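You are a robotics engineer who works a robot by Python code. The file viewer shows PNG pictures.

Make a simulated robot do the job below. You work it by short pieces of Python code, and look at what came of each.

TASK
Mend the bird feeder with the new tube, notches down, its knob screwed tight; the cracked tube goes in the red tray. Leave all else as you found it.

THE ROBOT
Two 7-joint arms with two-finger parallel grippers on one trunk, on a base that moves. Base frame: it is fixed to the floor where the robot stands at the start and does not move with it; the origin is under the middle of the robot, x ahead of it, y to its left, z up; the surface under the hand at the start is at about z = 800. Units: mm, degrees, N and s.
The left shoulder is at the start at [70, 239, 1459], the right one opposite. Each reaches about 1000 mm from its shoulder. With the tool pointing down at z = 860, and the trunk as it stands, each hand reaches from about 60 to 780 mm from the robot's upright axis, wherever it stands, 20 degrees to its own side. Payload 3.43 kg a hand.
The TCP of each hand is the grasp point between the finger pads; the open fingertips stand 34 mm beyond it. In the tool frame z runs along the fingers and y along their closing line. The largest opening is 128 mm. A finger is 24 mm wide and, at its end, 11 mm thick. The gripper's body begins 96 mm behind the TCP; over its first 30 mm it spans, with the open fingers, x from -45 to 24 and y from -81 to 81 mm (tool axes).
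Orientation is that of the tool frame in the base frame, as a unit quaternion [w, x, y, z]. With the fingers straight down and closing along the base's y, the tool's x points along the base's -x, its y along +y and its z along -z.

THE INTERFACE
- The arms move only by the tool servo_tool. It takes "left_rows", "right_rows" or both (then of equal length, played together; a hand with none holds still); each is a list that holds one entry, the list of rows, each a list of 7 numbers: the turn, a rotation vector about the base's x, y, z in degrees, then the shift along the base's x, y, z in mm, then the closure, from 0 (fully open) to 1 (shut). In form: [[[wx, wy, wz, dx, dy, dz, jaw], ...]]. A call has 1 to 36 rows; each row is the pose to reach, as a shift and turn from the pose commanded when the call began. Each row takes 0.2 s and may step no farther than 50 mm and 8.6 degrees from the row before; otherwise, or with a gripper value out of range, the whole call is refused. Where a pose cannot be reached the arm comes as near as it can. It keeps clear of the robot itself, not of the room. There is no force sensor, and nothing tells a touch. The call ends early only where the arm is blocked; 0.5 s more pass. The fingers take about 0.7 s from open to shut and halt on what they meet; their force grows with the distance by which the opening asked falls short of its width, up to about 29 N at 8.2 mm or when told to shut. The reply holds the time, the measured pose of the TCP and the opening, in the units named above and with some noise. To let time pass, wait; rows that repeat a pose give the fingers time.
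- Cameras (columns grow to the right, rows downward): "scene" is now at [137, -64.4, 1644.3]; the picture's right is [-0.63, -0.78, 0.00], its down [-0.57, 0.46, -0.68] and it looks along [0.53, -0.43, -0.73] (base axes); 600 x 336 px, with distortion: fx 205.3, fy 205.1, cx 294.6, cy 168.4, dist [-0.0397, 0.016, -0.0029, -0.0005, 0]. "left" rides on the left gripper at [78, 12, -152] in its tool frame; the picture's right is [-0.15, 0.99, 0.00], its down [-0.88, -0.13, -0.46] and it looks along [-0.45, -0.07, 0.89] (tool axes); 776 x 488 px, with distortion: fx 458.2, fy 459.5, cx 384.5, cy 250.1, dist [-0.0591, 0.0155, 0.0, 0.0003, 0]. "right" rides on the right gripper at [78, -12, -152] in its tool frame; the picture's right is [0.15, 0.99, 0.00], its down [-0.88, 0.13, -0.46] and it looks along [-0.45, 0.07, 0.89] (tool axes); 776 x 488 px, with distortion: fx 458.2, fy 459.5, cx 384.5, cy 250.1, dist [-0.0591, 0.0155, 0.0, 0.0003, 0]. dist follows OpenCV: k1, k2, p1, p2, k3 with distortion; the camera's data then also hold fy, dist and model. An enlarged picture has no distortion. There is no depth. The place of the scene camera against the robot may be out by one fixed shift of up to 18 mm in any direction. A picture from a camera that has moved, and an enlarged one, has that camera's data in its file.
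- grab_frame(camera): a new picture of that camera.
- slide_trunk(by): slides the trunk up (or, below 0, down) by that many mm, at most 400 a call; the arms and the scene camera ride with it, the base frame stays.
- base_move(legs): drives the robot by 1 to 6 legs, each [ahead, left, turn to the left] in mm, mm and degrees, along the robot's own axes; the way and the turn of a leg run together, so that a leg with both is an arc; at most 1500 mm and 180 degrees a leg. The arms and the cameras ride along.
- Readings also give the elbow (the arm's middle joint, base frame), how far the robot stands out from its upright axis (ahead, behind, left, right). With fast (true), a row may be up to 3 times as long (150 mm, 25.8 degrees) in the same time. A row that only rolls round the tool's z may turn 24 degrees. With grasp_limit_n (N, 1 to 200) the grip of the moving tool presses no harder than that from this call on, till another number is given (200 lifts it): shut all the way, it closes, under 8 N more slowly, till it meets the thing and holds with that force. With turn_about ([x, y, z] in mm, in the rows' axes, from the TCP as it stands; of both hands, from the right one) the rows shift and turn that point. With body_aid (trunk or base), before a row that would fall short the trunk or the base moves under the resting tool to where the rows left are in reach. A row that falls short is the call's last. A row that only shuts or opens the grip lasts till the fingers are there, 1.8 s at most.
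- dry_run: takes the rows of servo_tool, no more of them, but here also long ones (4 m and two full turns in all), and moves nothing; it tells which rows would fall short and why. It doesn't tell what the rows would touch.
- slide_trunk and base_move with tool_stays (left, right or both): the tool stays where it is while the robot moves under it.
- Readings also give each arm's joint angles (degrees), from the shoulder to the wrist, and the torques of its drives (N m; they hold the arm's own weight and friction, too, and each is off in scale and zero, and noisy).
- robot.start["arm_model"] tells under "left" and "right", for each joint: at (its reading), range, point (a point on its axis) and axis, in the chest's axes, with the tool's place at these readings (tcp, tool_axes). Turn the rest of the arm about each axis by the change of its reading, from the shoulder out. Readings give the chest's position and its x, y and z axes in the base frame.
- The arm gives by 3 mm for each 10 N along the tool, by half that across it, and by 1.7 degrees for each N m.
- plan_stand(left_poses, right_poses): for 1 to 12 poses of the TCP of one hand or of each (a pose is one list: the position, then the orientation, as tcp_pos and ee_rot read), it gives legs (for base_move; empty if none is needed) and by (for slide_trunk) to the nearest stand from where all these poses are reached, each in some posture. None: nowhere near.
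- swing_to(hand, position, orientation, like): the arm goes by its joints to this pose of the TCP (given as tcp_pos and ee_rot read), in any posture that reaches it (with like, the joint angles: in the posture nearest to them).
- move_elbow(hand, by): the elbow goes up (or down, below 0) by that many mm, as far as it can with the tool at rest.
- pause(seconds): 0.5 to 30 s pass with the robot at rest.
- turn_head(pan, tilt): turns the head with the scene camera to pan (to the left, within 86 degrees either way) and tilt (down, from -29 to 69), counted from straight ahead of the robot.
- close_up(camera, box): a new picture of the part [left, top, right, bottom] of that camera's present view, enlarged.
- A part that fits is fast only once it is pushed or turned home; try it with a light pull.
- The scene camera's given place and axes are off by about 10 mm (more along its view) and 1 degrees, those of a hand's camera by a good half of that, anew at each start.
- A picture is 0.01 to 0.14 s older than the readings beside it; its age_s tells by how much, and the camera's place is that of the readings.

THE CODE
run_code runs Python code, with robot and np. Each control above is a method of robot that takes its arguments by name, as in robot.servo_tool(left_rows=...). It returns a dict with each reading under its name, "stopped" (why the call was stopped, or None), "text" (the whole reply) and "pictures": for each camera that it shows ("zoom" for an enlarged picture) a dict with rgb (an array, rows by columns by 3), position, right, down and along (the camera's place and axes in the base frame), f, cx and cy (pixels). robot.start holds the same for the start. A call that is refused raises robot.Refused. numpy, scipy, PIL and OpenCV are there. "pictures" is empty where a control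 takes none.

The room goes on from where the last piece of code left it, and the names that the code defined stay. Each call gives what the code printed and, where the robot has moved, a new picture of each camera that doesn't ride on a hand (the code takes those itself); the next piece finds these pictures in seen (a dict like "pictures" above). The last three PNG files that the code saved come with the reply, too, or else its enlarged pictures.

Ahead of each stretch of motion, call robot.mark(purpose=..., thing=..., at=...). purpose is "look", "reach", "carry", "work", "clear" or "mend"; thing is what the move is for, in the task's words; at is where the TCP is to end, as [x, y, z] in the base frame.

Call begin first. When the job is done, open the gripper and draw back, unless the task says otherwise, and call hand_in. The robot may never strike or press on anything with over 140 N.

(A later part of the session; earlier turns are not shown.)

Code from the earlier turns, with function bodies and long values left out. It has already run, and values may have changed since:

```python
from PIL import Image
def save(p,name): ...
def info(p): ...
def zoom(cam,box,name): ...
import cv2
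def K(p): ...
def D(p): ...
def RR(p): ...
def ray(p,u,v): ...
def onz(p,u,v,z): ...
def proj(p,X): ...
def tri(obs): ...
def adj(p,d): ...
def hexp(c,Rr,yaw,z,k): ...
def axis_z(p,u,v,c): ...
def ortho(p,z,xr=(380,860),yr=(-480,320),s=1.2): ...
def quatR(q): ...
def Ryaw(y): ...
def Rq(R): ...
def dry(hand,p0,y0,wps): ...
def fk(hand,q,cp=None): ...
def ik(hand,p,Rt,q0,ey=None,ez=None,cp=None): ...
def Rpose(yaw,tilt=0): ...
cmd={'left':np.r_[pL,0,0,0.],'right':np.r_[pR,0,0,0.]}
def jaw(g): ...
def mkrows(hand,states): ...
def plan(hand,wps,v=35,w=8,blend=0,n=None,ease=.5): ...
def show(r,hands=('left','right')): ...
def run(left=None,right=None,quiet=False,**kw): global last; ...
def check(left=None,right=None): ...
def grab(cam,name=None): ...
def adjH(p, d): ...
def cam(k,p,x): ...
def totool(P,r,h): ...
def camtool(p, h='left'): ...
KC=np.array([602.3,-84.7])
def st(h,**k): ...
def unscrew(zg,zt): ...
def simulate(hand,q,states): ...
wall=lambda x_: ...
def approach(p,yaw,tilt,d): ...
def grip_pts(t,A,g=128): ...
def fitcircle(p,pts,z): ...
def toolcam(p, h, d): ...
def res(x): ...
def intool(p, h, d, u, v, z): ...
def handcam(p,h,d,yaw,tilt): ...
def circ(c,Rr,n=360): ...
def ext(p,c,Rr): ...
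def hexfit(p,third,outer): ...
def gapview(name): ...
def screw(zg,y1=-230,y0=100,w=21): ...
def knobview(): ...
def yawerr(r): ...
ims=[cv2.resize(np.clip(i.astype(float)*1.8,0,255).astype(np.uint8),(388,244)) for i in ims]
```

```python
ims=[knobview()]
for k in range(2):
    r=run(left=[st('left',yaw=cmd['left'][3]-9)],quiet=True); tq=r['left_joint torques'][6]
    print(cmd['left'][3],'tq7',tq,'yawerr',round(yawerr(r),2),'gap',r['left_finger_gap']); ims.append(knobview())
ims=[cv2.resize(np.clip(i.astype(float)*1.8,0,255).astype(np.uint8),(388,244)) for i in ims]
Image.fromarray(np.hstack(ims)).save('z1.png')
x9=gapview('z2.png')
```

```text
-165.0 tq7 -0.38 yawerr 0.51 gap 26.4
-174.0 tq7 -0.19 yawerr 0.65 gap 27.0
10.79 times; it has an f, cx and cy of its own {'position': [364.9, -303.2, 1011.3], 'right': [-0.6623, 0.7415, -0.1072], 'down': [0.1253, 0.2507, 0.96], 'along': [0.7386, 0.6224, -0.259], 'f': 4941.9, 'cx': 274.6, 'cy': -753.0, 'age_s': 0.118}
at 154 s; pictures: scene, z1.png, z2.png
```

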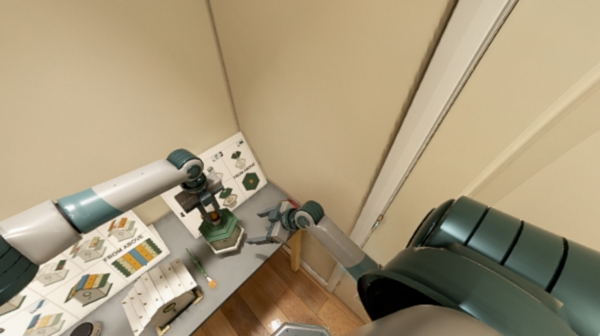

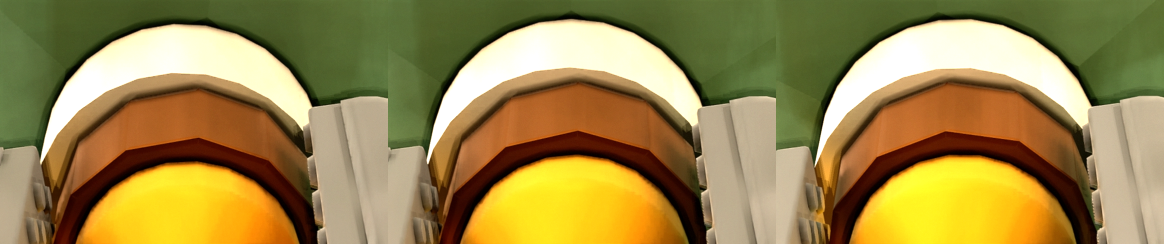

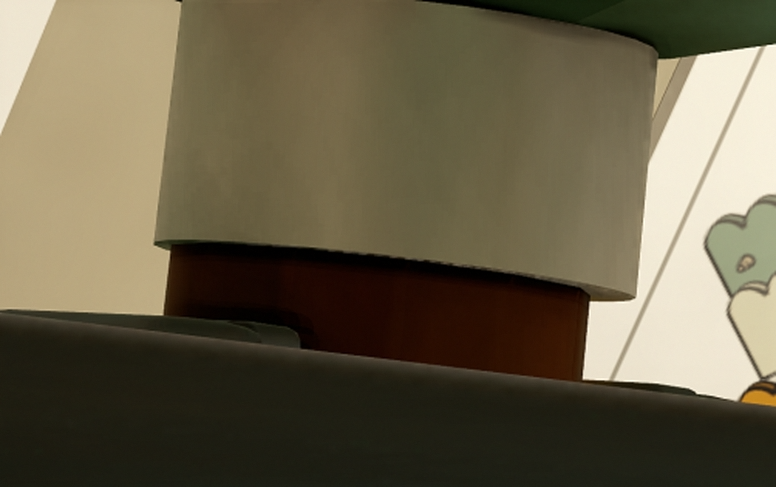

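```python
robot.mark(purpose='clear',thing='knob',at=[560,20,1150])
yw=cmd['left'][3]
pth=np.vstack([[st('left',jaw=jaw(50))]]*2+[plan('left',[[*KC,1095,yw,0,jaw(100)],[570,20,1150,yw+45,0,0]],v=30,blend=.6)])
pth[2:4,5]=np.minimum(pth[2:4,5],jaw(60)); print(pth)
if check(left=pth): r=run(left=pth)
y1=zoom('right',[280,50,540,370],'z0.png')
y2=zoom('scene',[170,175,320,300],'z1.png')
y3=grab('left','l.png')
```

```text
[[ 602.3  -84.7 1037.  -174.     0.     0.6]
 [ 602.3  -84.7 1037.  -174.     0.     0.6]
 [ 602.3  -84.7 1051.2 -174.     0.     0.5]
 [ 602.2  -84.5 1079.3 -173.9    0.     0.4]
 [ 599.7  -76.3 1098.8 -170.4    0.     0.2]
 [ 594.4  -59.1 1108.4 -163.     0.     0.2]
 [ 589.   -41.6 1117.7 -155.5    0.     0.1]
 [ 583.6  -24.  1126.9 -147.9    0.     0.1]
 [ 578.1   -6.4 1136.1 -140.3    0.     0.1]
 [ 572.7   11.2 1145.4 -132.8    0.     0. ]
 [ 570.    20.  1150.  -129.     0.     0. ]]
11 rows: every row is in reach
left tcp [569.3, 20.3, 1151.1] cmd [ 570.   20. 1150. -129.    0.] roterr [ 0.3 -0.   0.2] gap 128.1 
   q [83.9, 18.9, -92.3, 100.1, 83.4, -86.9, -47.2] tq [29.1, 1.13, 9.79, 2.2, -0.09, -0.11, -0.02] el [482.6, 344.8, 1412.0]
t 156.8 stopped None
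1.51 times; it has an f, cx and cy of its own {'position': [365.1, -303.2, 1011.3], 'right': [-0.6624, 0.7414, -0.1073], 'down': [0.1255, 0.251, 0.9598], 'along': [0.7386, 0.6223, -0.2594], 'f': 689.8, 'cx': 348.6, 'cy': 305.5, 'age_s': 0.113}
2.57 times; it has an f, cx and cy of its own {'position': [134.6, -65.7, 1643.0], 'right': [-0.6318, -0.7752, 0.0015], 'down': [-0.5675, 0.4612, -0.6821], 'along': [0.528, -0.4318, -0.7313], 'f': 528.4, 'cx': 430.8, 'cy': -17.2, 'age_s': 0.11}
at 157 s; pictures: scene, z0.png, z1.png, l.png
```

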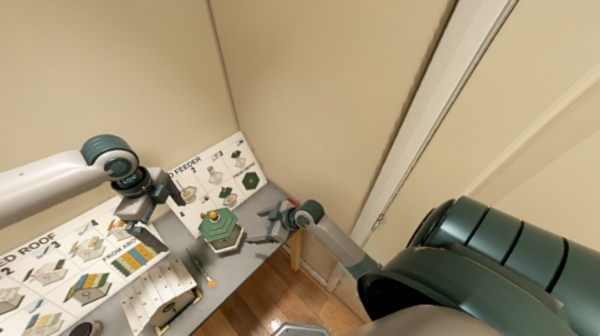

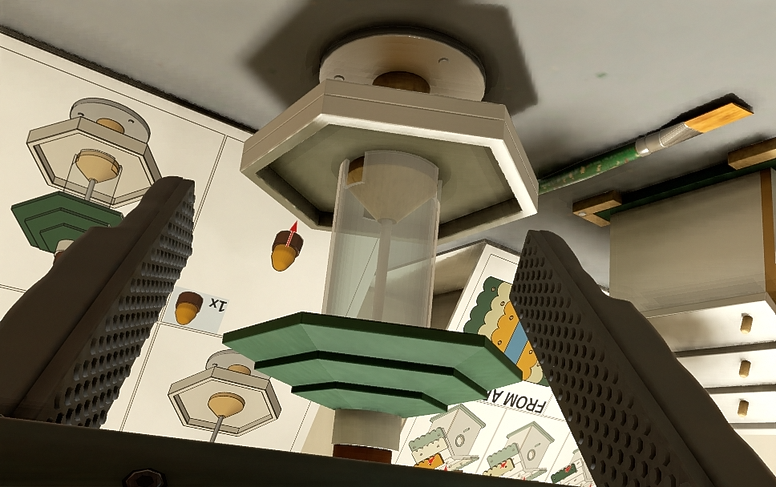

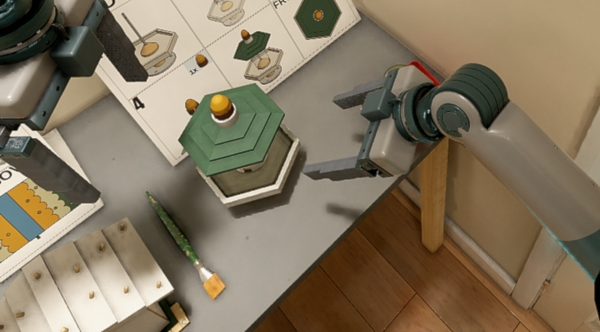

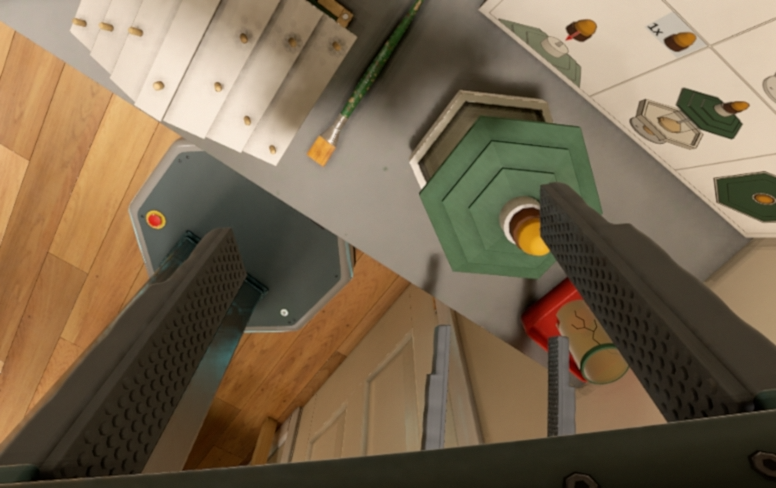

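Request:
hand_in()

```text
Handed in.
```

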